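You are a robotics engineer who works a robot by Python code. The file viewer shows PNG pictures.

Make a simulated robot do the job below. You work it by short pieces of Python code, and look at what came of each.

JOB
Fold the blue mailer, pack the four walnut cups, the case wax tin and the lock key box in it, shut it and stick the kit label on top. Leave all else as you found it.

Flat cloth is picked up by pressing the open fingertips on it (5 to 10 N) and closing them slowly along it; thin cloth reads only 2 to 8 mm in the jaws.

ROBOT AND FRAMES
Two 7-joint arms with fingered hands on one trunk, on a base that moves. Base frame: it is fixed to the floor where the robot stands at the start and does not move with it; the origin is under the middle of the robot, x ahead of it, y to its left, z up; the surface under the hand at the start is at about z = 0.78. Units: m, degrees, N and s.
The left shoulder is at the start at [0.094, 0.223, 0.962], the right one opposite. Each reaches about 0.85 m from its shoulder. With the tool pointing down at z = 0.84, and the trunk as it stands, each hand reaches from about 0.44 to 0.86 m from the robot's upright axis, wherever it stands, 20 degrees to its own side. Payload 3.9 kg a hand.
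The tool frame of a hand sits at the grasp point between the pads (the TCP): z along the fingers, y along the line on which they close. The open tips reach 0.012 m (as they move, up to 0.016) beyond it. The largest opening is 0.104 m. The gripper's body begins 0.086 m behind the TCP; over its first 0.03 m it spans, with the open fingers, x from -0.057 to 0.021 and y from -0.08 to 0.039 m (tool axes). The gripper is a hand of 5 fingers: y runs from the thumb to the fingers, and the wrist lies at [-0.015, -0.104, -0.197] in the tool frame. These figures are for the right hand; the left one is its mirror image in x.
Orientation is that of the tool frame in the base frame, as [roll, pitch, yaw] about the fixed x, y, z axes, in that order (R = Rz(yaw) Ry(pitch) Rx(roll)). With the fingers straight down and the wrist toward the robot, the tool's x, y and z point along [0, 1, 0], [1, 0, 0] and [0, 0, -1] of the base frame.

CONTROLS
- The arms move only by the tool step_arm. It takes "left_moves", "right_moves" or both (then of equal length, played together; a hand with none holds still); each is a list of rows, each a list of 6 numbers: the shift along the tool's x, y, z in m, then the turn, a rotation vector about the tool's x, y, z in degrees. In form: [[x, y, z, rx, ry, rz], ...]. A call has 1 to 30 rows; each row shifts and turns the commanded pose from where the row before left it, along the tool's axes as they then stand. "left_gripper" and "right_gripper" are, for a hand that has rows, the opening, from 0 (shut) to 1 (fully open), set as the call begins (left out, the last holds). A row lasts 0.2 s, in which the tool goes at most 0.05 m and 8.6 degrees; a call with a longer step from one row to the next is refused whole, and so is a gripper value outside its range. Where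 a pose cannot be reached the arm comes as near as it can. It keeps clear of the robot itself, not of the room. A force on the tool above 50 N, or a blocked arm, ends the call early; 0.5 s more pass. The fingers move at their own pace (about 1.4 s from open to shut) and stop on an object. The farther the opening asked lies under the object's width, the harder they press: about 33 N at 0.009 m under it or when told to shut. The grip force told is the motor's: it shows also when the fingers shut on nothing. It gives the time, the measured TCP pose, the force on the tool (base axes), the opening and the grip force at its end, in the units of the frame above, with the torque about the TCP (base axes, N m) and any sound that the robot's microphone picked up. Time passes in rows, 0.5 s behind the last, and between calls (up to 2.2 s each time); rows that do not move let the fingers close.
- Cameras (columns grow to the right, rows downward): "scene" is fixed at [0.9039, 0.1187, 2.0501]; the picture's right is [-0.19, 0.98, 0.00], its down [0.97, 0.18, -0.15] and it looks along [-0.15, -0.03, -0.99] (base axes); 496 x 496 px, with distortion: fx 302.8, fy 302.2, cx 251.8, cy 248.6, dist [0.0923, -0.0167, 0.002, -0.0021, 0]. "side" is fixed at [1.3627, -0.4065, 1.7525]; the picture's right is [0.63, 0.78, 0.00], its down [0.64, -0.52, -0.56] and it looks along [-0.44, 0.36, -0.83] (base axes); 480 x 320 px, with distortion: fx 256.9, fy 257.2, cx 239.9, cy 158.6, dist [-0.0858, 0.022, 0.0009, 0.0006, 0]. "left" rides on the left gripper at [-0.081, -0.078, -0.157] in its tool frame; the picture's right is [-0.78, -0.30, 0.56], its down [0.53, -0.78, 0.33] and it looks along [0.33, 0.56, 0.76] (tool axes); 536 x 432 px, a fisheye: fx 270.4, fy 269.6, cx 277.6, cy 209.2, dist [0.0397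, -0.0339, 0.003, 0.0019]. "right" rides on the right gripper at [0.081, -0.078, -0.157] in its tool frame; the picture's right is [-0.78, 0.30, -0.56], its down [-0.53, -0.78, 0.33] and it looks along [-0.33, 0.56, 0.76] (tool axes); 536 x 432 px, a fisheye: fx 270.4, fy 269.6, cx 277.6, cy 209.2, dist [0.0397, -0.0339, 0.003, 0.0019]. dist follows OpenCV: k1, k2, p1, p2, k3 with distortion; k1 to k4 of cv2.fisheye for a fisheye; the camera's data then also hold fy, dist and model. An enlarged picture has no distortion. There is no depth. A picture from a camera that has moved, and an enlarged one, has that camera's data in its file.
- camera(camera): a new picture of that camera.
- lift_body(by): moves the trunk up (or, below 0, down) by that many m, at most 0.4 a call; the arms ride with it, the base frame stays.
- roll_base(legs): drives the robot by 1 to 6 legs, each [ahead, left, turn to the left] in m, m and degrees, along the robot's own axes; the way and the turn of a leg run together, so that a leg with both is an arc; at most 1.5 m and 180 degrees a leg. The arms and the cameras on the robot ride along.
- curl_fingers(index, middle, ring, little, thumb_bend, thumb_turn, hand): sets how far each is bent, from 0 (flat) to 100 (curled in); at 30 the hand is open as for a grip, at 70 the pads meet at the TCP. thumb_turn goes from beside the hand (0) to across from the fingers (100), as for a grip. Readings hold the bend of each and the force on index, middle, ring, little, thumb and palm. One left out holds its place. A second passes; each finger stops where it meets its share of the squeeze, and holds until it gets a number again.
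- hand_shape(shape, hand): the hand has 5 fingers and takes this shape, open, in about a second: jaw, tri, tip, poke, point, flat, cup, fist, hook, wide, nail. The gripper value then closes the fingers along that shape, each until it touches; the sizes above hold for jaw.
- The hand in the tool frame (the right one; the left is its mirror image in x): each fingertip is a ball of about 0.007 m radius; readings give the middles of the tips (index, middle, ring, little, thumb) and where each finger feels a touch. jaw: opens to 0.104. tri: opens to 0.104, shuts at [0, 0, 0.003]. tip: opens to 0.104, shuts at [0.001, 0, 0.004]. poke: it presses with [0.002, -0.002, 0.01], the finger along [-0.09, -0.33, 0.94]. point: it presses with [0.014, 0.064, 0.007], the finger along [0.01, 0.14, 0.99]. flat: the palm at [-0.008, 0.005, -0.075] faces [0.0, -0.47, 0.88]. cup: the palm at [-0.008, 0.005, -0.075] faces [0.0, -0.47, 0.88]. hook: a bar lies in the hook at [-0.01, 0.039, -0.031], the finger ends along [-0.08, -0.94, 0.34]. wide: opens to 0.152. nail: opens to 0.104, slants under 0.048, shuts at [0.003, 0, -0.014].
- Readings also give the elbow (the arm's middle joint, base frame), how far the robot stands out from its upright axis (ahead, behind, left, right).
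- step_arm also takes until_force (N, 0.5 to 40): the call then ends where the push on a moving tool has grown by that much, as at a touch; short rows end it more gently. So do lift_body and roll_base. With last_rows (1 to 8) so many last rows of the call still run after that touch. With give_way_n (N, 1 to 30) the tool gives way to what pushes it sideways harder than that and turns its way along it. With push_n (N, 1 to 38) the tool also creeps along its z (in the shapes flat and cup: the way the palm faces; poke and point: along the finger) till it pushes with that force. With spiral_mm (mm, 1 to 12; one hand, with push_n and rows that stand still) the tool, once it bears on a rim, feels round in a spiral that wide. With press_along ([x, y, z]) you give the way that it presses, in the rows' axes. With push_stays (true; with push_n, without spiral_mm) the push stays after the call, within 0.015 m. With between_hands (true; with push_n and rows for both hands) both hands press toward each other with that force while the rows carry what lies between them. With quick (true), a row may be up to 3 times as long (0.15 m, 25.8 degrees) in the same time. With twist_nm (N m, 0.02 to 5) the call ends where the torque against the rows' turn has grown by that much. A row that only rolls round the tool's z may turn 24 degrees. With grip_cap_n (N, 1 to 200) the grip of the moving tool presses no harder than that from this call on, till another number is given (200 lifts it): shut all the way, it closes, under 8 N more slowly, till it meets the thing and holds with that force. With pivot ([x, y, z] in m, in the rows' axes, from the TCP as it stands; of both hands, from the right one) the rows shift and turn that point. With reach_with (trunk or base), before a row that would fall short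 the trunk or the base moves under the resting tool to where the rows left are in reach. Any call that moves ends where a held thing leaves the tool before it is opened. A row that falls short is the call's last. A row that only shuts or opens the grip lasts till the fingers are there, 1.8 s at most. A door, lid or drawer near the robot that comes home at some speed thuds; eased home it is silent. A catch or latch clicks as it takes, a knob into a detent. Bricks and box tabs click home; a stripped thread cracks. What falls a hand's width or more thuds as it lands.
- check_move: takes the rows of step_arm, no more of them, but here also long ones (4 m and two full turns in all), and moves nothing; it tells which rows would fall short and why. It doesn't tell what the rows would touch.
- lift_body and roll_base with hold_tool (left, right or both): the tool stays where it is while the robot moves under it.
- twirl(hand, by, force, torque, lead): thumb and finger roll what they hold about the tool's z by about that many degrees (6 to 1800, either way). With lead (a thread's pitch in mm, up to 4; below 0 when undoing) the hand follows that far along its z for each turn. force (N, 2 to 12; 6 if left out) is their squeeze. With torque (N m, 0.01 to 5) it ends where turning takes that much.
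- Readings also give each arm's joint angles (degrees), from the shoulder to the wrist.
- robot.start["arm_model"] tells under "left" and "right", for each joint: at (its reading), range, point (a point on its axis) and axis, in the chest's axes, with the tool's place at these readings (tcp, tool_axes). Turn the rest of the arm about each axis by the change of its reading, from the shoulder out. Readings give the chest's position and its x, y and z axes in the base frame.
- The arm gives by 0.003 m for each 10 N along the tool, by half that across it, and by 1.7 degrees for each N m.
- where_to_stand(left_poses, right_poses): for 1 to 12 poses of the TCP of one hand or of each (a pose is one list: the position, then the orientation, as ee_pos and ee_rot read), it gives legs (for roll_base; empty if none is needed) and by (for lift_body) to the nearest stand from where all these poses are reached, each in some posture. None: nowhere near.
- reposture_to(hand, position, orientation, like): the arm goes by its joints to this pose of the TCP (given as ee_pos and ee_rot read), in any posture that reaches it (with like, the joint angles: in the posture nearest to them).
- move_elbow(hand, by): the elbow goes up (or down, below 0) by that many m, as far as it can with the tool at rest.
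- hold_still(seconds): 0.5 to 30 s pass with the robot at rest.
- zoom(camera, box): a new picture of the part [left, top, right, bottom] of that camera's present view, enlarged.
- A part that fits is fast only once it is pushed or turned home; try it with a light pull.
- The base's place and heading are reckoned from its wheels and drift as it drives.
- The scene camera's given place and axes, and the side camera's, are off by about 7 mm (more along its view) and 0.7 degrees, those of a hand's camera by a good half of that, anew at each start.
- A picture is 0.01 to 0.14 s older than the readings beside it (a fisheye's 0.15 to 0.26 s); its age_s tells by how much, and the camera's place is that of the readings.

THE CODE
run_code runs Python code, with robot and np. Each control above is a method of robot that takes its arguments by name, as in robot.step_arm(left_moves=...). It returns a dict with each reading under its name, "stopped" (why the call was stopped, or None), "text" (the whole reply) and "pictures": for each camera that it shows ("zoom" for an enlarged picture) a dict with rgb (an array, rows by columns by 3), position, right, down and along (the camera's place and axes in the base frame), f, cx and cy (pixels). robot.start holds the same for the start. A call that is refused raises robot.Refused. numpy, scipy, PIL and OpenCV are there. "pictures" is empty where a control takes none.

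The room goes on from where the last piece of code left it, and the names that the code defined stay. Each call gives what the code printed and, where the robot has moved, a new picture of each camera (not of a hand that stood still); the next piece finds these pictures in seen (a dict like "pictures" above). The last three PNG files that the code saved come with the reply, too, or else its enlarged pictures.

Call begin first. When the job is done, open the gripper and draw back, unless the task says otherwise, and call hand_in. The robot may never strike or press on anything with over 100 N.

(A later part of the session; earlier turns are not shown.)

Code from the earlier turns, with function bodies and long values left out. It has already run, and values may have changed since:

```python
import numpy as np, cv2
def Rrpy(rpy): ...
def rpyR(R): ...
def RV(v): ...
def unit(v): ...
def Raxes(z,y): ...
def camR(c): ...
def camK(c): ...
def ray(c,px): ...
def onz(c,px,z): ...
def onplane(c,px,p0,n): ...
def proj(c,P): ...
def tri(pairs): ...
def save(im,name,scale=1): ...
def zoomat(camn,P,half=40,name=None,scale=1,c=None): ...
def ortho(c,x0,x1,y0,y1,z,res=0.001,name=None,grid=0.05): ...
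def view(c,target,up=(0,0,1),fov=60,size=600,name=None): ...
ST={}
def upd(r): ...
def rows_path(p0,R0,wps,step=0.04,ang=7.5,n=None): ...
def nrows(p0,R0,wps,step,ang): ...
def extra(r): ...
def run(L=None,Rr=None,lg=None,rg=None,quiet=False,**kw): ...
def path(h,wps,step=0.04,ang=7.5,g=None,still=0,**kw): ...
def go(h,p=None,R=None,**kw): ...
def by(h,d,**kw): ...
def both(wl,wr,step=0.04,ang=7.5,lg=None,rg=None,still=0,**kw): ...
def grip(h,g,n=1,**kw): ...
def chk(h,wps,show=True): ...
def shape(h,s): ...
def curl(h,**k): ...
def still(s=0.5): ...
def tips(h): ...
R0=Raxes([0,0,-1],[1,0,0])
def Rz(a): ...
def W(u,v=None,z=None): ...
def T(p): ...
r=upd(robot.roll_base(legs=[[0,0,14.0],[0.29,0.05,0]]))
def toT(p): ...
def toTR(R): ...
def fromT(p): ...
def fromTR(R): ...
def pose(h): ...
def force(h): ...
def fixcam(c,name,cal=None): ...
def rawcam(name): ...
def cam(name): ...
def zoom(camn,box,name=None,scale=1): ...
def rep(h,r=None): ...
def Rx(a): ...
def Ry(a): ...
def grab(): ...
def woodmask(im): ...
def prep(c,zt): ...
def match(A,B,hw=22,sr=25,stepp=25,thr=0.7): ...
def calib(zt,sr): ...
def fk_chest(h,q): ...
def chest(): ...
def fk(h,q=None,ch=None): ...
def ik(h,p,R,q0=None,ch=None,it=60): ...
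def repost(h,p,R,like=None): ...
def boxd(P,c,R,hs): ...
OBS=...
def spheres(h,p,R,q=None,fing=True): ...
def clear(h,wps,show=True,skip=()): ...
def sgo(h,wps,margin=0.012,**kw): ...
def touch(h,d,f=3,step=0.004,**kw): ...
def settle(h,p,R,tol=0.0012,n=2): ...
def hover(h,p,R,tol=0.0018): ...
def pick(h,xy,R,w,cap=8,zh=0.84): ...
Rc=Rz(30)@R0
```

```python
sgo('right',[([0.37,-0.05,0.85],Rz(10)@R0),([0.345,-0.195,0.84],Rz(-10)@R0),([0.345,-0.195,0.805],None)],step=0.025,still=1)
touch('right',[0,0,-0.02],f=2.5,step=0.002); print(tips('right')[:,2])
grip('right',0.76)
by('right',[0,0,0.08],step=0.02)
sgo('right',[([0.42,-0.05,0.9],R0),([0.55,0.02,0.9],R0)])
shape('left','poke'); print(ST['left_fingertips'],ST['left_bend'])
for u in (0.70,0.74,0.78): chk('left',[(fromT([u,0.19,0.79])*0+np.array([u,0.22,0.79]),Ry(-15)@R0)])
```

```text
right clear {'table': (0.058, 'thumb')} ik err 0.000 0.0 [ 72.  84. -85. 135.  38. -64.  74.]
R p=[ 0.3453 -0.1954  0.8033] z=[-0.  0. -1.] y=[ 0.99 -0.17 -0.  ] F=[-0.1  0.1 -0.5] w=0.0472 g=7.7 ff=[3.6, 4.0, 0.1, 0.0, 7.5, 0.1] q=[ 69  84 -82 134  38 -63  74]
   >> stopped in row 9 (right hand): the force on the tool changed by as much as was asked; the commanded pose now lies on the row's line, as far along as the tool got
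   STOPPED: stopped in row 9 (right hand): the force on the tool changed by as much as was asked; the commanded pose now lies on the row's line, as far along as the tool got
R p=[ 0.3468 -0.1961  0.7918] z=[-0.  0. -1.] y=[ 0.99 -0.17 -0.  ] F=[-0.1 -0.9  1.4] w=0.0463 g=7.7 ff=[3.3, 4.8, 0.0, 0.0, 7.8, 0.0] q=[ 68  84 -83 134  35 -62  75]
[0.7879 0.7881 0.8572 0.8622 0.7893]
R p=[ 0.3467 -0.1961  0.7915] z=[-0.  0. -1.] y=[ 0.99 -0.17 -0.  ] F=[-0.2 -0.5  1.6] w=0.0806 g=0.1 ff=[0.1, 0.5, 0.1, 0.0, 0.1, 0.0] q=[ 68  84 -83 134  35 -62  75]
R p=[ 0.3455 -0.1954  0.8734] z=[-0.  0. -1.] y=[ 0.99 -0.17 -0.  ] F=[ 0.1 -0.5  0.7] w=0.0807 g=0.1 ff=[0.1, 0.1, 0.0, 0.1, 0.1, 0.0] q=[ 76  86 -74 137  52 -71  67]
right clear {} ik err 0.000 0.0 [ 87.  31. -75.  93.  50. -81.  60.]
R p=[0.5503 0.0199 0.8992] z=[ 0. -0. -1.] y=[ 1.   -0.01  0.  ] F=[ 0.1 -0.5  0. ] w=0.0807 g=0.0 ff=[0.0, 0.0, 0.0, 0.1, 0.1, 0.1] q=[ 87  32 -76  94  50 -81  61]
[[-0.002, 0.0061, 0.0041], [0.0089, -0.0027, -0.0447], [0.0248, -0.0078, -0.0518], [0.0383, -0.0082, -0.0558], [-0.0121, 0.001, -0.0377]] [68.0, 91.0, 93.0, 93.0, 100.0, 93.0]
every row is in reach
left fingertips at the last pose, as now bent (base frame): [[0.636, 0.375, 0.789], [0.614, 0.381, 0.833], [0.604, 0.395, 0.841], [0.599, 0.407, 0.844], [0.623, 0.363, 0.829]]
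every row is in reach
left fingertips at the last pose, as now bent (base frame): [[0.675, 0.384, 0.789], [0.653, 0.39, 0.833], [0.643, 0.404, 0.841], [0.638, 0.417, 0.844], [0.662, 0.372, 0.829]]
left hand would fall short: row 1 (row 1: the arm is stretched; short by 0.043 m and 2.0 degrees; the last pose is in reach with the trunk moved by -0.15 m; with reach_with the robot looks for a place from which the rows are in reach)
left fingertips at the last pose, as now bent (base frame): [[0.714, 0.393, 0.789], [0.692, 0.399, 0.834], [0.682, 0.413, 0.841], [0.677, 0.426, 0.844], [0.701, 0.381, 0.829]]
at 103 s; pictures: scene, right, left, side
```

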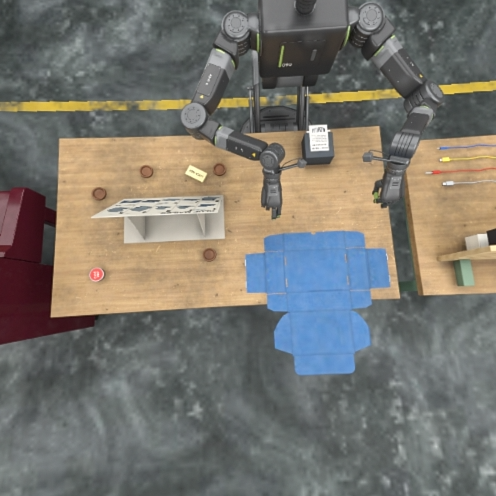

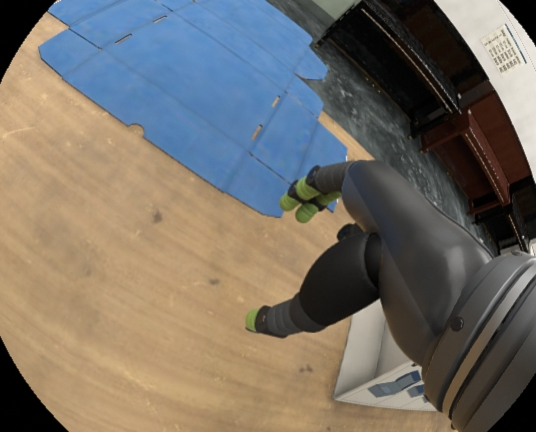

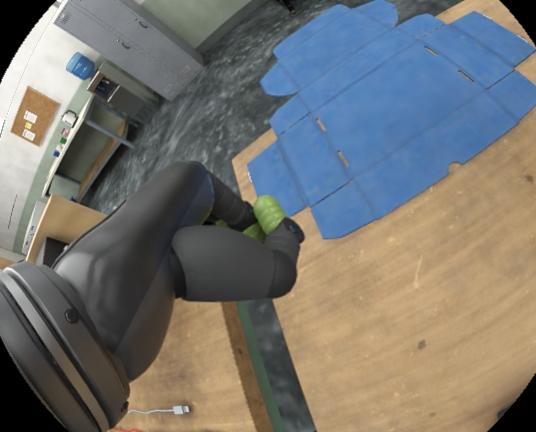

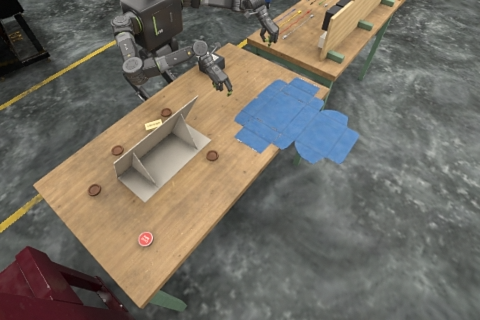

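```python
Rp=Ry(-19)@R0
both([([0.69,0.20,0.86],Rp)],[([0.52,-0.04,0.9],R0)])
go('left',[0.69,0.189,0.805],Rp,still=2)
touch('left',[0,0,-0.025],f=3,step=0.002); print(tips('left')[0])
DOWN=lambda h: [float(x) for x in pose(h)[1].T@np.array([0,0,-1.])]
p,R=pose('left')
go('left',p+[-0.19,-0.012,0],R,step=0.01,push_n=5,press_along=DOWN('left'))
by('left',[0,0,0.06],step=0.02)
```

```text
L p=[0.6871 0.1991 0.8626] z=[ 0.33  0.   -0.95] y=[ 0.95 -0.    0.33] F=[-0.4  1.2  0.7] w=0.0001 g=0.0 ff=[0.0, 0.1, 0.0, 0.0, 0.0, 0.0] q=[ 75  13 -64  65  19 -60  54]
R p=[ 0.5211 -0.0423  0.9005] z=[ 0.01  0.   -1.  ] y=[1.   0.   0.01] F=[-0.8  0.6  0.3] w=0.0807 g=0.1 ff=[0.1, 0.0, 0.1, 0.1, 0.0, 0.0] q=[ 85  44 -74 104  52 -80  58]
L p=[0.6899 0.19   0.8039] z=[ 0.33 -0.   -0.94] y=[ 0.94 -0.    0.33] F=[-0.1 -0.7  0.6] w=0.0001 g=0.0 ff=[0.0, 0.0, 0.1, 0.0, 0.0, 0.0] q=[ 70  10 -65  59  14 -54  56]
   >> stopped in row 9 (left hand): the force on the tool changed by as much as was asked; the commanded pose now lies on the row's line, as far along as the tool got
   STOPPED: stopped in row 9 (left hand): the force on the tool changed by as much as was asked; the commanded pose now lies on the row's line, as far along as the tool got
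L p=[0.6936 0.1921 0.7927] z=[ 0.33 -0.   -0.94] y=[ 0.94 -0.    0.33] F=[-0.9 -0.8  1.1] w=0.0001 g=0.0 ff=[1.0, 0.0, 0.0, 0.0, 0.0, 0.0] q=[ 70  10 -66  56  14 -52  58]
[0.6964 0.1903 0.7893]
L p=[0.5025 0.1794 0.7889] z=[ 0.33  0.   -0.94] y=[0.94 0.01 0.33] F=[ 1.9 -0.6  6.5] w=0.0001 g=0.0 ff=[5.6, 0.1, 0.0, 0.0, 0.1, 0.1] q=[ 53  23 -67 106   0 -81  69]
L p=[0.502  0.1797 0.8439] z=[ 0.32  0.   -0.95] y=[0.95 0.   0.32] F=[-0.1 -0.9  0.4] w=0.0001 g=0.0 ff=[0.1, 0.0, 0.0, 0.0, 0.0, 0.0] q=[ 58  22 -63 110   6 -88  65]
at 114 s; pictures: scene, right, left, side
```

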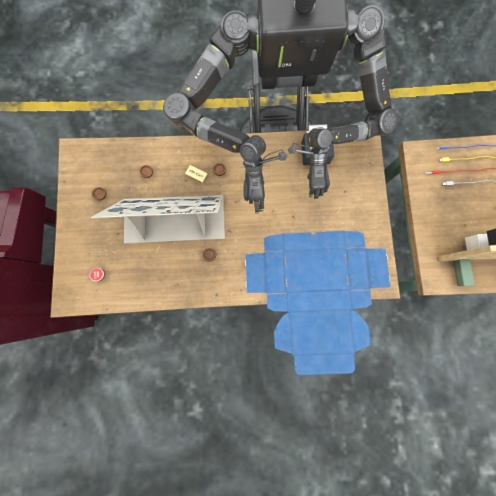

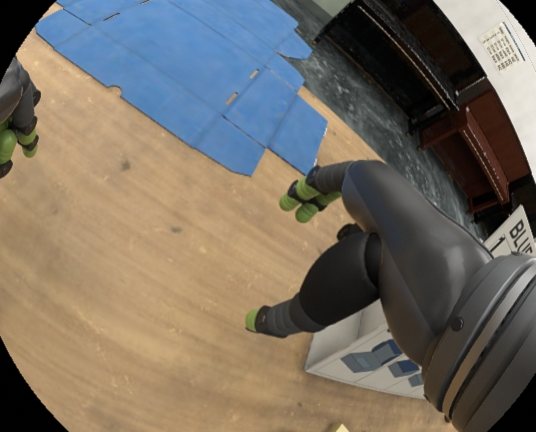

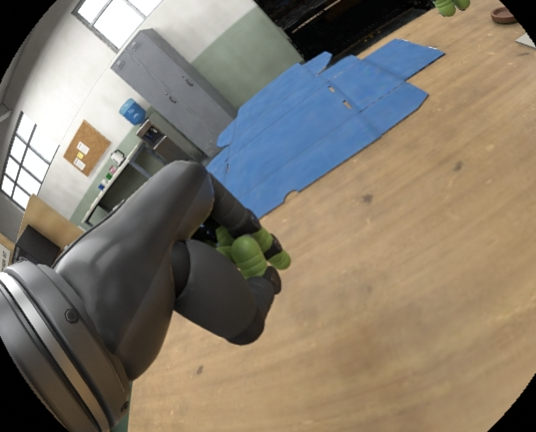

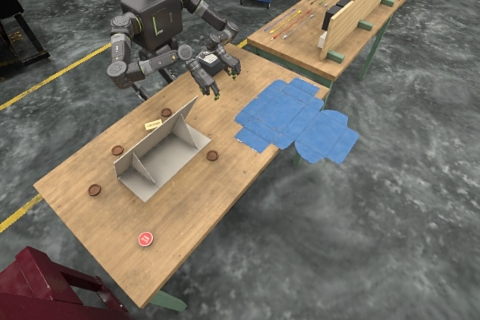

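```python
Rp=Ry(-45)@R0
sgo('left',[([0.62,0.19,0.86],Rp),([0.70,0.189,0.805],Rp)],still=2)
touch('left',[0,0,-0.025],f=3,step=0.002); print(tips('left')[0], ST['left_bend'])
p,R=pose('left')
for i in range(3):
    r=go('left',pose('left')[0]+[-0.012,0,0],None,step=0.004,push_n=5,press_along=DOWN('left')); print(tips('left')[0])
print(r['text'])
cb2=zoom('scene',[235,200,400,365]); ortho(cb2,0.55,1.0,-0.15,0.52,0.783,res=0.0007,name='a.png')
```

```text
left clear {'disp': (-0.005, 'fore'), 'table': (0.007, 'thumb')} ik err 0.000 0.0 [ 60.  11. -66.  62. -31. -44.  88.]
Traceback (most recent call last):
  File "code27", line 3, in <module>
    sgo('left',[([0.62,0.19,0.86],Rp),([0.70,0.189,0.805],Rp)],still=2)
    ~~~^^^^^^^^^^^^^^^^^^^^^^^^^^^^^^^^^^^^^^^^^^^^^^^^^^^^^^^^^^^^^^^^
AssertionError: too close
at 114 s; pictures: none, as the robot has not moved
```

```python
sgo('left',[([0.55,0.20,0.87],R0)])
shape('left','flat'); print(ST['left_fingertips'],ST['left_bend'])
Rp=Ry(5)@R0
ft=np.array(ST['left_fingertips']); off=Rp@ft[1]
sgo('left',[(np.array([0.775,0.19,0.81])-off,Rp)],still=2); print(tips('left'))
```

```text
left clear {'disp': (0.054, 'fore')} ik err 0.000 0.0 [ 69.  18. -54.  90.  31. -91.  50.]
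L p=[0.5497 0.1993 0.8723] z=[-0.   -0.01 -1.  ] y=[ 1.   -0.01 -0.  ] F=[-1.1 -0.8 -0.3] w=0.0001 g=0.0 ff=[0.0, 0.0, 0.0, 0.0, 0.1, 0.0] q=[ 69  18 -54  91  31 -91  51]
[[-0.0102, 0.0931, -0.0191], [0.0113, 0.103, -0.0156], [0.0315, 0.0929, -0.0172], [0.0556, 0.0656, -0.0267], [-0.0431, 0.0553, -0.0461]] [2.0, 2.0, 5.0, 16.0, 34.0, 9.0]
left clear {} ik err 0.000 0.0 [ 80.  -4. -54.  30.  35. -64.  31.]
L p=[0.6724 0.1803 0.8012] z=[-0.09  0.   -1.  ] y=[ 1.   -0.   -0.09] F=[0.1 0.7 1. ] w=0.0001 g=0.1 ff=[0.0, 0.0, 0.0, 0.0, 0.0, 0.1] q=[ 80  -3 -57  31  36 -64  32]
[[0.7671 0.1682 0.8131]
 [0.7799 0.191  0.8113]
 [0.7711 0.2116 0.817 ]
 [0.7515 0.2344 0.8318]
 [0.7337 0.1393 0.8432]]
at 118 s; pictures: scene, left, side
```

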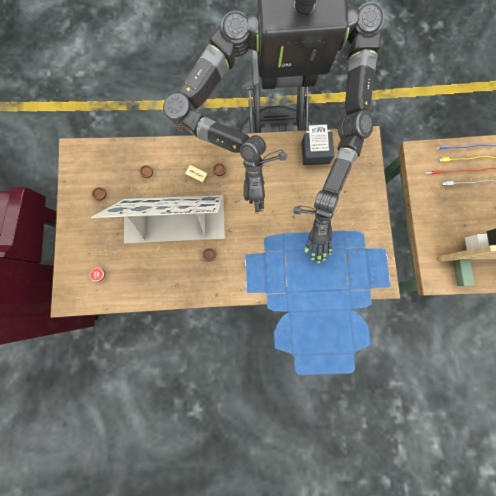

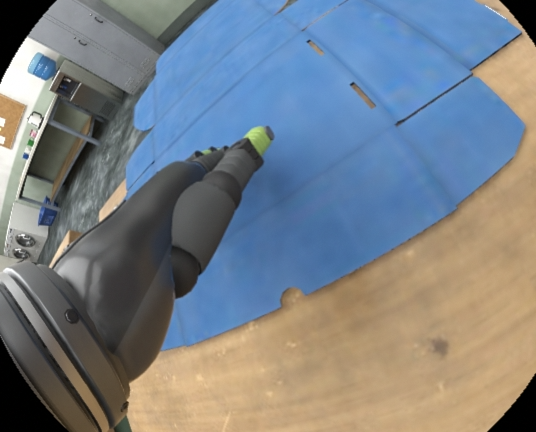

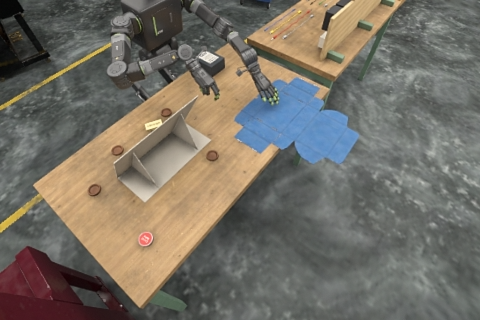

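```python
go('left',pose('left')[0]+[-0.01,0,0],R0,quiet=True)
touch('left',[0,0,-0.035],f=3,step=0.002); print(tips('left')[:3])
for i in range(3):
    r=go('left',pose('left')[0]+[-0.012,0,0],None,step=0.004,push_n=4,press_along=DOWN('left')); print(tips('left')[1])
print(r['text'])
cb2=zoom('scene',[235,200,400,365]); ortho(cb2,0.55,1.0,-0.15,0.52,0.783,res=0.0007,name='a.png')
```

```text
L p=[0.6615 0.179  0.7693] z=[ 0.  0. -1.] y=[1. 0. 0.] F=[0.2 0.3 0.1] w=0.0001 g=0.1 ff=[0.0, 0.7, 0.0, 0.1, 0.1, 0.0] q=[ 73   3 -59  45  30 -62  41]
[[0.7545 0.1677 0.79  ]
 [0.7685 0.1902 0.7894]
 [0.7582 0.2109 0.7937]]
L p=[0.6505 0.1777 0.7662] z=[ 0.01  0.   -1.  ] y=[1.   0.01 0.01] F=[ 1.2 -0.8  2.5] w=0.0001 g=0.0 ff=[0.2, 2.2, 0.0, 0.0, 0.0, 0.1] q=[ 71   5 -60  50  28 -64  43]
[0.7585 0.1891 0.7884]
L p=[0.6386 0.1787 0.766 ] z=[ 0.01  0.   -1.  ] y=[1.   0.01 0.01] F=[ 1.1 -1.1  3.3] w=0.0001 g=0.1 ff=[0.1, 3.4, 0.0, 0.0, 0.1, 0.0] q=[ 69   7 -60  56  27 -66  45]
[0.7453 0.1889 0.7883]
L p=[0.6261 0.1788 0.7669] z=[ 0.02  0.   -1.  ] y=[1.   0.   0.02] F=[ 1.1 -0.6  4. ] w=0.0001 g=0.1 ff=[0.2, 4.6, 0.0, 0.1, 0.1, 0.1] q=[ 68   8 -60  61  26 -68  47]
[0.7317 0.1879 0.7886]
t: 125.7
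left_ee_pos: [0.5682, 0.318, 0.7669]
left_ee_rot: [179.1, 0.0, 103.4]
left_wrist_force: [1.2, -0.3, 4.0]
left_torque: [0.19, -0.44, -0.05]
left_grip_width: 0.0001
left_finger_force: 0.1
left_shape: flat
left_bend: [0.0, 0.0, 0.0, 0.0, 70.0, 0.0]
left_finger forces: [0.2, 4.6, 0.0, 0.1, 0.1, 0.1]
left_fingertips: [[-0.0115, 0.094, -0.0209], [0.009, 0.1059, -0.02], [0.0317, 0.0968, -0.0242], [0.0544, 0.0759, -0.0372], [-0.0401, 0.0561, -0.0471]]
left_touch: [-, [0.0105, 0.1063, -0.015], -, -, -]
left_joint angles: [68.0, 8.4, -59.9, 60.8, 26.2, -68.3, 46.9]
left_elbow: [0.1845, 0.4431, 0.9447]
right_ee_pos: [0.5169, 0.0784, 0.9003]
right_ee_rot: [179.7, -0.1, 103.4]
right_wrist_force: [0.3, 0.5, 0.4]
right_torque: [-0.02, 0.02, 0.03]
right_grip_width: 0.0807
right_finger_force: 0.0
right_shape: tri
right_bend: [39.0, 40.0, 95.0, 96.0, 38.0, 99.0]
right_finger forces: [0.0, 0.1, 0.0, 0.0, 0.1, 0.0]
right_fingertips: [[0.0086, 0.0478, 0.0042], [-0.0084, 0.0473, 0.0037], [-0.0247, -0.0062, -0.0555], [-0.0358, -0.0081, -0.0625], [0.0008, -0.0479, 0.0034]]
right_joint angles: [85.1, 43.6, -73.8, 103.7, 52.1, -79.7, 58.5]
right_elbow: [0.3011, -0.2368, 1.0478]
left joints allow a turn about the tool's z of: [70.0, -50.0]
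trunk travel left (down, up): [-0.213, 0.179]
robot x, y, heading: [-0.0816, 0.1214, 13.3]
stands out: [0.792, 0.409, 0.333, 0.509]
chest position: [-0.0741, 0.1191, 1.0964]
chest axes: [[0.9665, 0.2289, -0.1164], [-0.2304, 0.9731, 0.0009], [0.1135, 0.0259, 0.9932]]
at 126 s; pictures: scene, left, side, a.png
```

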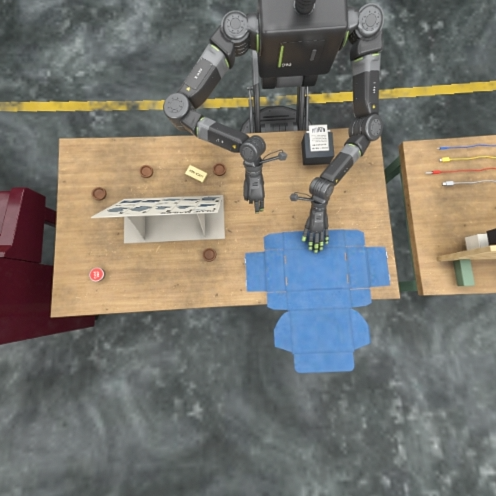

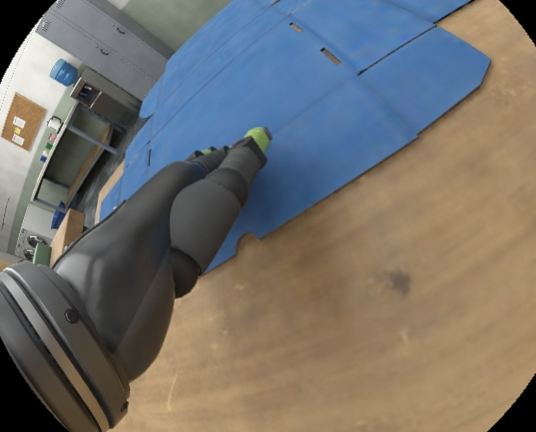

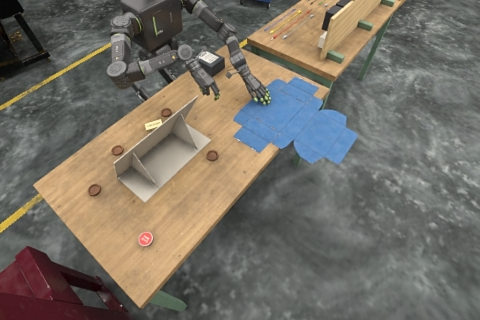

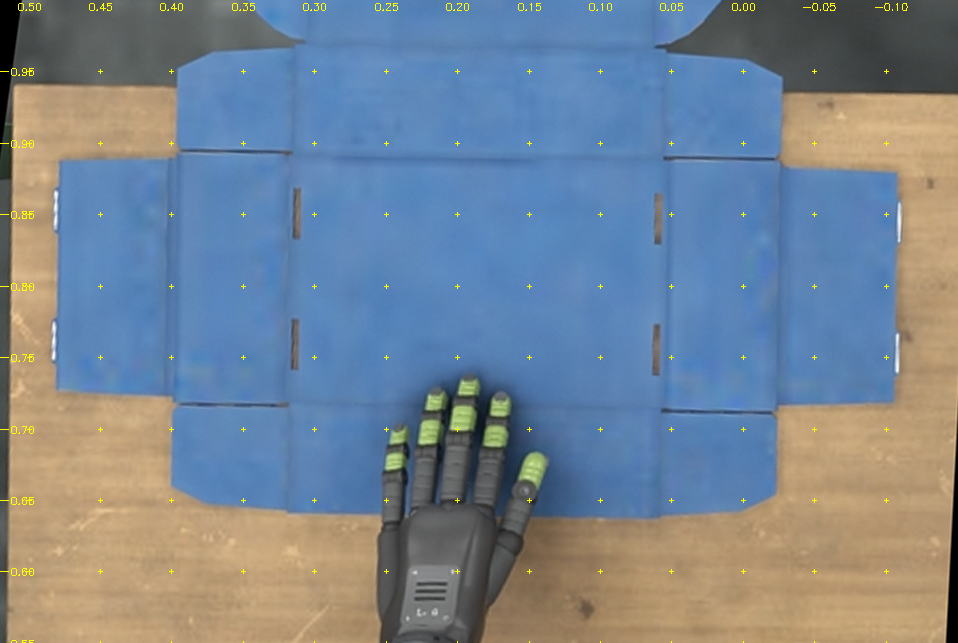

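```python
def blankpose(cb,guess,z=0.7825,show=None):
    """align slots of base panel: returns centre u,v,yaw by template fit against first picture"""
    pass
for f in (9,15):
    r=go('left',pose('left')[0]+[-0.024,0,0],None,step=0.004,push_n=f,press_along=DOWN('left')); print(tips('left')[1])
    cb2=zoom('scene',[235,190,400,355]); ortho(cb2,0.55,1.0,-0.15,0.52,0.783,res=0.0007,name='a%d.png'%f)
```

```text
L p=[0.6046 0.1791 0.7636] z=[ 0.03 -0.   -1.  ] y=[ 1.   -0.    0.03] F=[ 2.4 -0.3  6.5] w=0.0001 g=0.1 ff=[0.4, 5.9, 0.1, 0.1, 0.0, 0.1] q=[ 65  11 -60  69  24 -71  50]
[0.7118 0.1898 0.7877]
L p=[0.5802 0.1767 0.7586] z=[ 0.05  0.   -1.  ] y=[1.   0.   0.05] F=[ 3.7 -0.4 13. ] w=0.0959 g=0.1 ff=[1.0, 10.7, 0.8, 0.1, 0.1, 0.1] q=[ 62  14 -61  76  21 -74  53]
[0.6878 0.1871 0.7865]
at 129 s; pictures: scene, left, side, a9.png, a15.png
```

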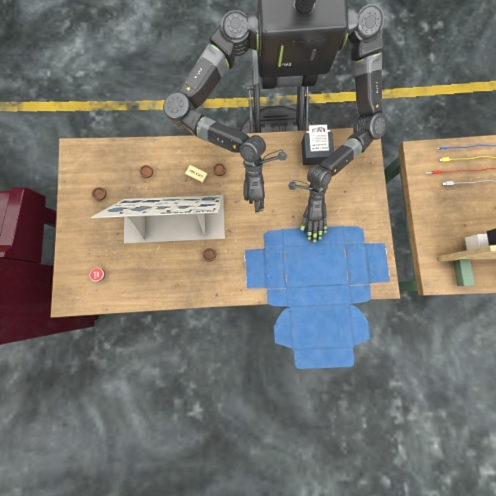

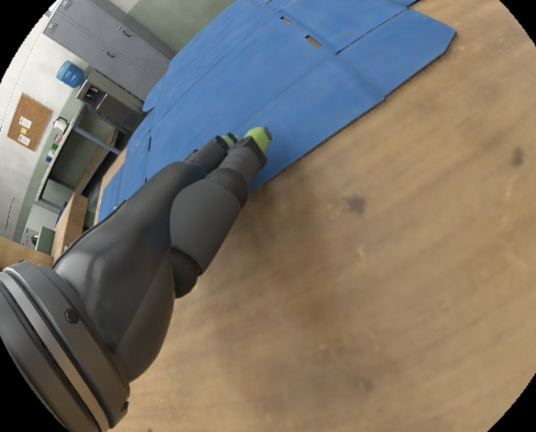

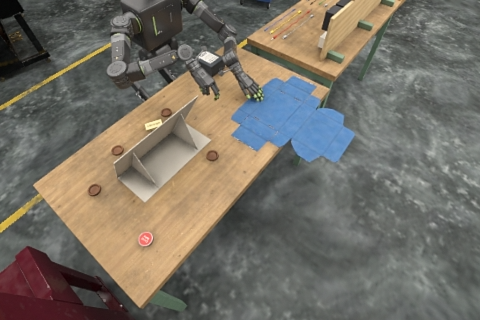

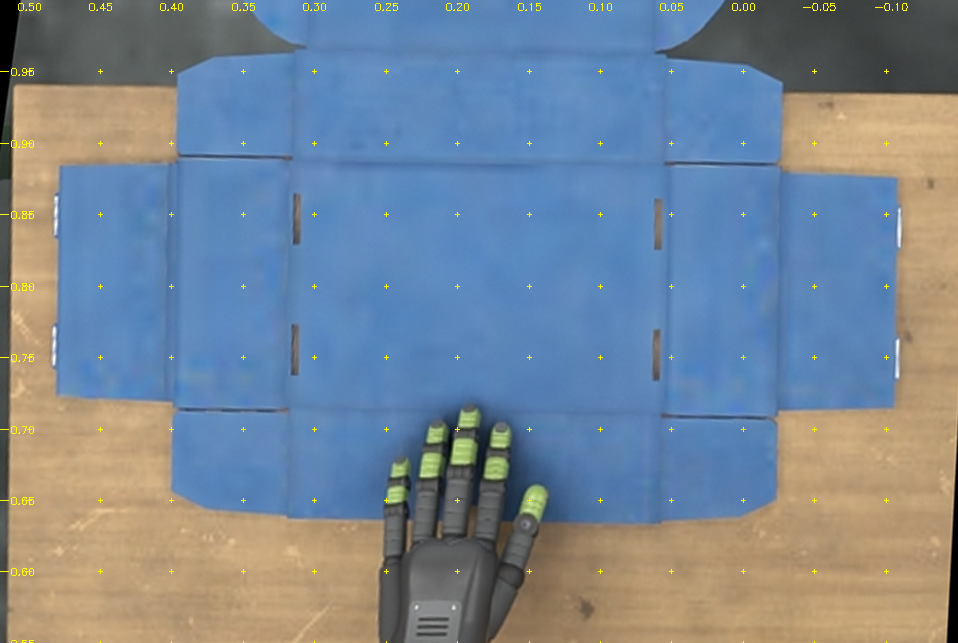

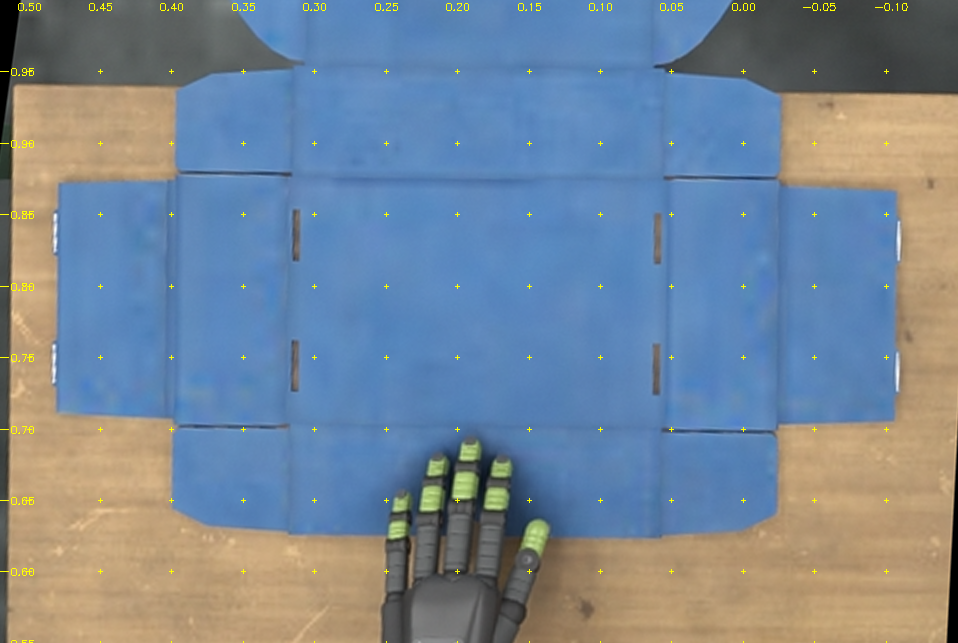

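```python
lib6 = r'''
def spheres(h,p,R,q=None,fing=True):
    s=-1 if h=='left' else 1; out=[]
    def seg(a,b,r,nm,n=6):
        for t in np.linspace(0,1,n): out.append((np.array(a)*(1-t)+np.array(b)*t,r,nm))
    L=lambda v: p+R@np.array([s*v[0],v[1],v[2]])
    for x in(0.0,-0.035): seg(L([x,0.015,-0.088]),L([x,-0.04,-0.115]),0.02,'palm',3)
    seg(L([0,-0.04,-0.1]),L([0,-0.042,-0.065]),0.016,'thumb',3)
    seg(L([-0.015,-0.055,-0.13]),L([-0.015,-0.104,-0.197]),0.036,'neck',3)
    out.append((L([-0.015,-0.104,-0.197]),0.06,'wrist')); out.append((L([0.081,-0.078,-0.165]),0.022,'cam'))
    if fing:
        for t in ST[h+'_fingertips']: out.append((p+R@np.array(t),0.008,'tip'))
    if q is not None:
        pts=fk(h,q)[2]; seg(pts[5],pts[3],0.05,'fore',8); seg(pts[3],pts[1],0.06,'upper',6)
    return out
OTH={'left':'right','right':'left'}
def clear(h,wps,show=True,skip=(),other=None):
    p,R=pose(h); q=np.array(ST[h+'_joint angles']); best={}; worst=(0,0); o_=OTH[h]
    if other is None: SO=spheres(o_,*pose(o_),ST[o_+'_joint angles'])
    else: SO=spheres(o_,np.array(other[0]),other[1],ik(o_,*other)[0])
    PO=np.array([s[0] for s in SO]); ro=np.array([s[1] for s in SO])
    for row in [[0]*6]+rows_path(p,R,wps,0.03,10):
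        p=p+R@np.array(row[:3]); R=R@RV(row[3:]); q,e1,e2=ik(h,p,R,q,it=15); worst=(max(worst[0],e1),max(worst[1],e2))
        S_=spheres(h,p,R,q); P=np.array([s[0] for s in S_]); rr=np.array([s[1] for s in S_])
        for k,o in OBS.items():
            d=boxd(P,*o)-rr
            if k=='table': d=np.where([s[2]=='tip' for s in S_],9,d)
            i=d.argmin()
            if k not in best or d[i]<best[k][0]: best[k]=(round(float(d[i]),3),S_[i][2])
        D=np.linalg.norm(P[:,None]-PO[None],axis=2)-rr[:,None]-ro[None]; i,j=np.unravel_index(D.argmin(),D.shape)
        if 'arm' not in best or D[i,j]<best['arm'][0]: best['arm']=(round(float(D[i,j]),3),S_[i][2]+'-'+SO[j][2])
    if show: print(h,'clear',{k:v for k,v in best.items() if v[0]<0.05},'ik err %.3f %.1f'%worst,q.round())
    return min(v[0] for k,v in best.items() if k not in skip)
def DOWN(h): return [float(x) for x in pose(h)[1].T@np.array([0,0,-1.])]
def tipoff(h,i): return np.array(ST[h+'_fingertips'][i])
def at(h,i,P,R): return (np.array(P,float)-R@tipoff(h,i),R)
def hold(h,f=8,n=6):
    rows=[[0]*6]*n; kw=dict(push_n=f,press_along=DOWN(h),push_stays=True)
    return run(L=rows,**kw) if h=='left' else run(Rr=rows,**kw)
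def lift(d):
    r=upd(robot.lift_body(by=d)); extra(r); print(toT(ST['chest position']),ST['trunk travel left (down, up)']); return r
'''
open('lib6.py','w').write(lib6); exec(lib6)
by('left',[0,0,0.10],step=0.02)
lift(-0.05)
shape('right','nail'); grip('right',0.45)
curl('right',index=15); print(ST['right_fingertips'],ST['right_bend'])
Rh=Rz(-30)@R0
sgo('left',[at('left',1,[0.785,0.25,0.83],Rh),at('left',1,[0.785,0.25,0.805],Rh)],still=1)
touch('left',[0,0,-0.025],f=3,step=0.002); hold('left',10); print(tips('left')[1])
sgo('right',[at('right',4,[0.605,0.105,0.86],R0),at('right',4,[0.605,0.105,0.805],R0)],still=2)
print(tips('right'))
```

```text
L p=[0.5805 0.1791 0.8484] z=[-0. -0. -1.] y=[ 1.  0. -0.] F=[-0.2  0.   0.1] w=0.0000 g=0.0 ff=[0.1, 0.1, 0.0, 0.0, 0.0, 0.0] q=[ 70  13 -56  80  28 -86  49]
[-0.0239  0.1332  1.0441] [-0.163, 0.229]
R p=[ 0.5222 -0.0432  0.8494] z=[ 0. -0. -1.] y=[ 1. -0.  0.] F=[-0.8  0.3 -0.7] w=0.0408 g=0.0 ff=[0.1, 0.0, 0.0, 0.0, 0.0, 0.0] q=[ 70  36 -46 108  40 -96  48]
[[0.0056, 0.0348, -0.0104], [-0.0089, -0.0035, -0.0477], [-0.0252, -0.0066, -0.0564], [-0.0356, -0.0076, -0.0633], [0.0009, -0.0307, -0.0137]] [54.0, 93.0, 95.0, 97.0, 39.0, 100.0]
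left clear {'disp': (-0.007, 'fore'), 'table': (0.007, 'upper')} ik err 0.000 0.0 [ 76.  12. -29.  47.  43. -70. -18.]
Traceback (most recent call last):
  File "code31", line 50, in <module>
    sgo('left',[at('left',1,[0.785,0.25,0.83],Rh),at('left',1,[0.785,0.25,0.805],Rh)],still=1)
    ~~~^^^^^^^^^^^^^^^^^^^^^^^^^^^^^^^^^^^^^^^^^^^^^^^^^^^^^^^^^^^^^^^^^^^^^^^^^^^^^^^^^^^^^^^
AssertionError: too close
at 136 s; pictures: scene, right, left, side
```

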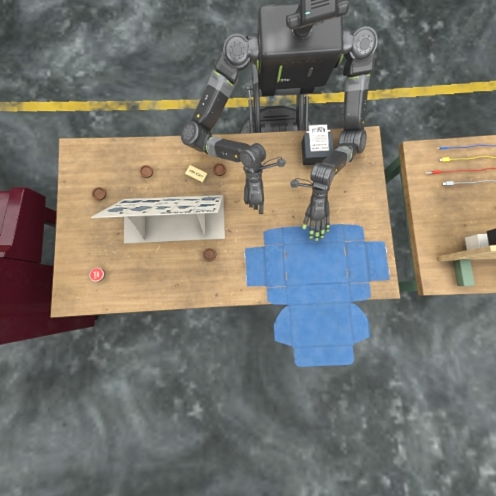

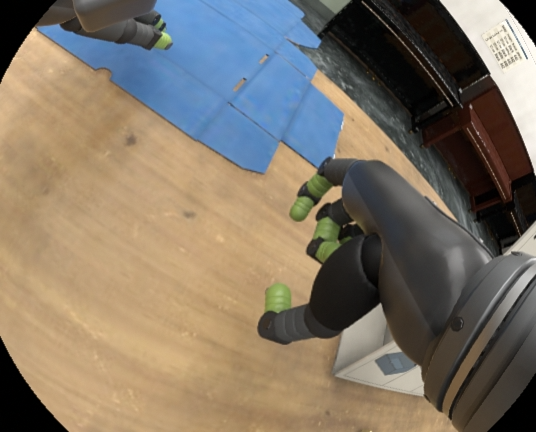

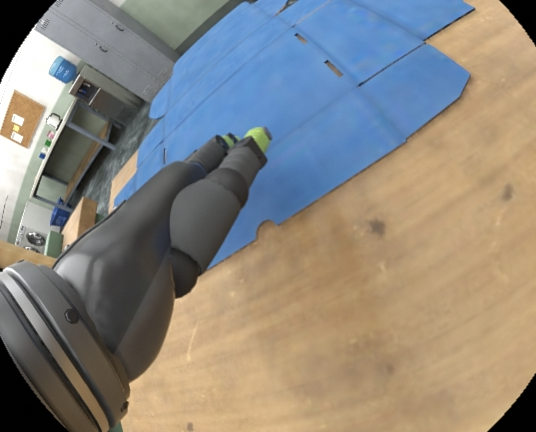

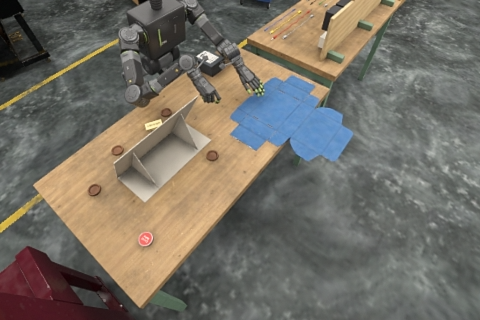

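```python
def elbow(h,z):
    e=toT(ST[h+'_elbow']); r=upd(robot.move_elbow(hand=h,by=float(z-e[2]))); extra(r); print(h,'elbow',e,'->',toT(ST[h+'_elbow']))
elbow('left',1.06); elbow('right',1.06)
print(ST['right_fingertips'],ST['right_bend'])
clear('left',[at('left',1,[0.785,0.25,0.83],Rh),at('left',1,[0.785,0.25,0.79],Rh)])
```

```text
left elbow [0.2824 0.3725 0.8482] -> [0.3266 0.4522 1.0596]
right elbow [ 0.2534 -0.2718  0.9066] -> [ 0.251  -0.312   1.0552]
[[0.0072, 0.0543, -0.0032], [-0.0089, -0.0035, -0.0477], [-0.0252, -0.0066, -0.0564], [-0.0356, -0.0076, -0.0633], [0.0009, -0.0307, -0.0137]] [36.0, 93.0, 95.0, 97.0, 39.0, 100.0]
left clear {'table': (0.039, 'thumb')} ik err 0.000 0.0 [ 95.  22. -94.  46.  95. -46.  -8.]
at 140 s; pictures: scene, right, side
```

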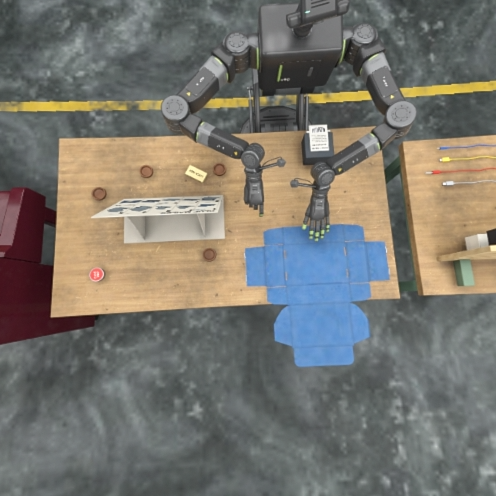

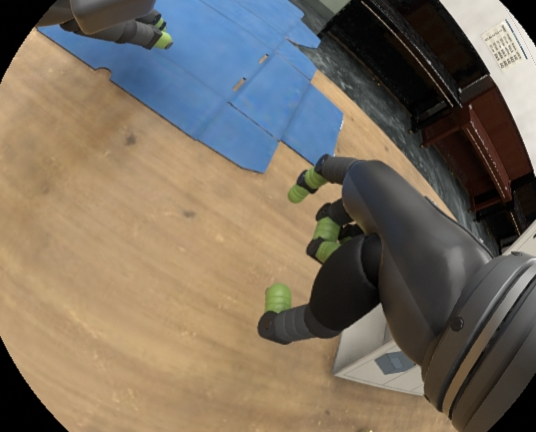

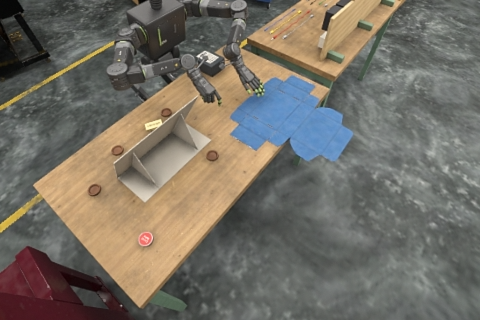

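```python
run(Rr=[[0]*6],grip_cap_n=200,quiet=True)
curl('right',index=90); still(1.0); print(ST['right_fingertips'],ST['right_bend'])
sgo('left',[at('left',1,[0.785,0.25,0.83],Rh),at('left',1,[0.785,0.25,0.805],Rh)],still=1)
touch('left',[0,0,-0.025],f=3,step=0.002); hold('left',10); print(tips('left')[1], toT(ST['left_elbow']))
sgo('right',[at('right',4,[0.605,0.105,0.86],R0),at('right',4,[0.605,0.105,0.805],R0)],still=2)
touch('right',[0,0,-0.025],f=2.5,step=0.002); print(tips('right')[4]); print(ST.get('right_touch'))
c=cam('right'); zoomat('right',tips('right')[4],half=60,c=c,name='a.png',scale=1.5)
```

```text
[[0.0042, -0.017, -0.0304], [-0.0089, -0.0035, -0.0477], [-0.0252, -0.0066, -0.0564], [-0.0356, -0.0076, -0.0633], [0.0009, -0.0307, -0.0137]] [86.0, 93.0, 95.0, 97.0, 39.0, 100.0]
left clear {} ik err 0.000 0.0 [ 96.  23. -93.  47.  95. -47.  -8.]
L p=[0.6865 0.2952 0.7841] z=[-0. -0. -1.] y=[ 0.87 -0.5  -0.  ] F=[ 0.6 -0.1  0.7] w=0.0960 g=0.1 ff=[0.0, 0.1, 0.0, 0.0, 0.1, 0.1] q=[ 96  24 -91  48  93 -48  -7]
   >> stopped in row 12 (left hand): the force on the tool changed by as much as was asked; the commanded pose now lies on the row's line, as far along as the tool got
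   STOPPED: stopped in row 12 (left hand): the force on the tool changed by as much as was asked; the commanded pose now lies on the row's line, as far along as the tool got
L p=[0.687  0.2947 0.7657] z=[ 0.01 -0.01 -1.  ] y=[ 0.87 -0.5   0.01] F=[-0.5  0.3  2.7] w=0.0960 g=0.1 ff=[0.0, 2.2, 0.0, 0.1, 0.1, 0.1] q=[ 95  24 -93  49  94 -44  -7]
L p=[0.6875 0.2939 0.7625] z=[ 0.03 -0.01 -1.  ] y=[ 0.87 -0.5   0.03] F=[-2.7  1.7  9.2] w=0.0960 g=0.0 ff=[0.0, 9.1, 0.2, 0.1, 0.0, 0.1] q=[ 94  24 -93  48  93 -43  -7]
[0.7851 0.2493 0.787 ] [0.3203 0.4709 0.999 ]
right clear {'arm': (0.043, 'cam-cam')} ik err 0.000 0.0 [ 98.  13. -95.  66.  57. -64.  63.]
R p=[0.6357 0.1051 0.7916] z=[ 0.   -0.01 -1.  ] y=[1. 0. 0.] F=[0.  0.2 0.5] w=0.0133 g=0.0 ff=[0.0, 0.1, 0.1, 0.1, 0.0, 0.1] q=[ 98  13 -94  66  56 -65  63]
   >> stopped in row 12 (right hand): the force on the tool changed by as much as was asked; the commanded pose now lies on the row's line, as far along as the tool got
   STOPPED: stopped in row 12 (right hand): the force on the tool changed by as much as was asked; the commanded pose now lies on the row's line, as far along as the tool got
R p=[0.6363 0.1048 0.7742] z=[ 0. -0. -1.] y=[1. 0. 0.] F=[-0.2 -0.6 -0.7] w=0.0133 g=0.1 ff=[0.1, 0.1, 0.0, 0.0, 0.0, 0.1] q=[ 96  12 -94  66  55 -63  63]
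[0.6049 0.1059 0.7893]
[None, [-0.0125, 0.0467, 0.0117], None, None, None]
at 155 s; pictures: scene, right, left, side, a.png
```

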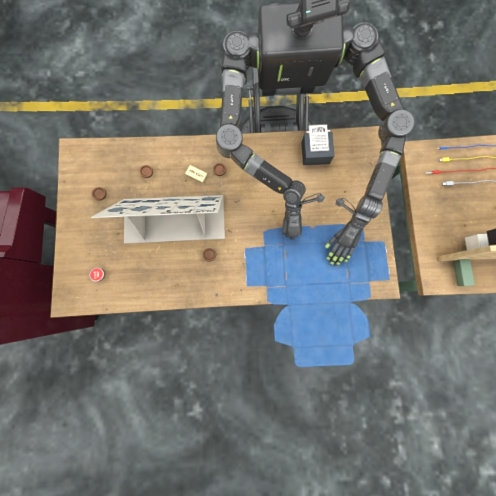

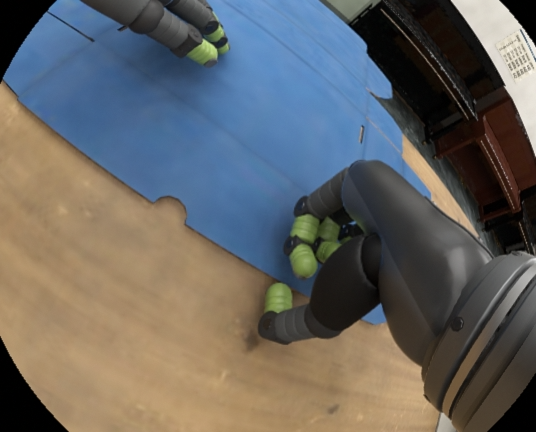

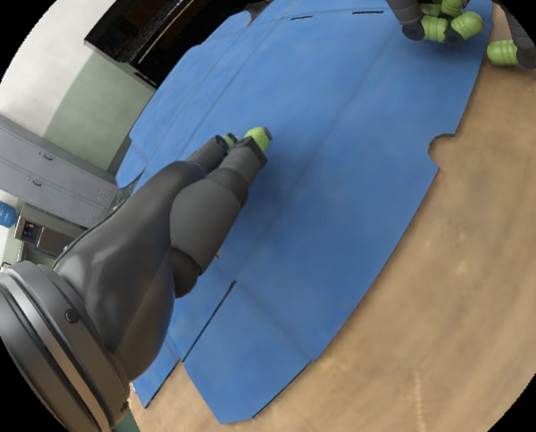

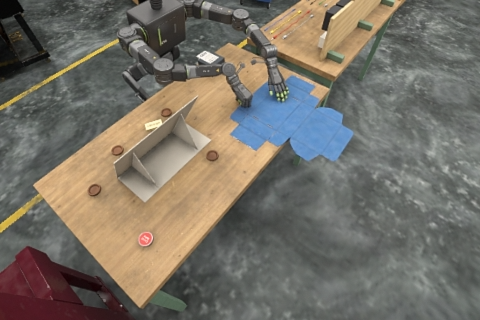

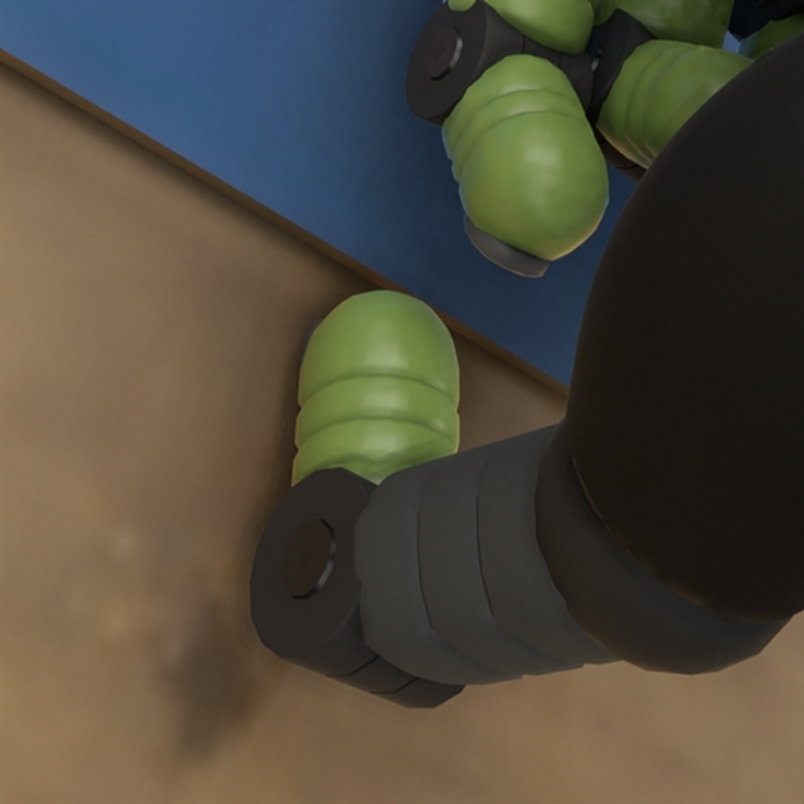

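```python
for i,d in enumerate((0.012,0.004,0.004)):
    r=go('right',pose('right')[0]+[d,0,0],None,step=0.002,push_n=2,press_along=DOWN('right'),still=2); print(tips('right')[4],ST.get('right_touch'),force('left'))
    c=cam('left'); z=zoomat('left',tips('right')[4],half=45,c=c); view(z,tips('right')[4],fov=14,size=600,name='a%d.png'%i)
```

```text
R p=[0.6458 0.1054 0.7741] z=[-0. -0. -1.] y=[ 1.  0. -0.] F=[-5.5 -1.1  3.6] w=0.0141 g=4.1 ff=[0.1, 0.0, 0.0, 0.0, 7.0, 0.0] q=[ 95  11 -94  61  56 -62  60]
[0.6134 0.1052 0.7876] [None, None, None, None, [-0.0013, -0.0262, -0.0082]] [ 0.8121 -0.9113  8.8   ]
R p=[0.6509 0.104  0.7753] z=[-0.   -0.01 -1.  ] y=[ 1.  0. -0.] F=[-5.6 -0.9  2.2] w=0.0147 g=3.3 ff=[0.0, 0.1, 0.0, 0.0, 6.5, 0.0] q=[ 95  10 -94  60  56 -62  60]
[0.6178 0.1036 0.789 ] [None, None, None, None, [-0.0014, -0.0274, -0.0069]] [1.8845 0.5821 9.6   ]
R p=[0.6543 0.1034 0.7752] z=[-0.   -0.01 -1.  ] y=[ 1.  0. -0.] F=[-6.2 -2.7  3. ] w=0.0149 g=3.9 ff=[0.0, 0.0, 0.0, 0.0, 7.2, 0.0] q=[ 95  10 -93  58  57 -62  58]
[0.6213 0.1031 0.7889] [None, None, None, None, [-0.0017, -0.0285, -0.0068]] [ 3.4468 -0.1983  9.4   ]
at 158 s; pictures: scene, right, side, a0.png, a1.png, a2.png
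```

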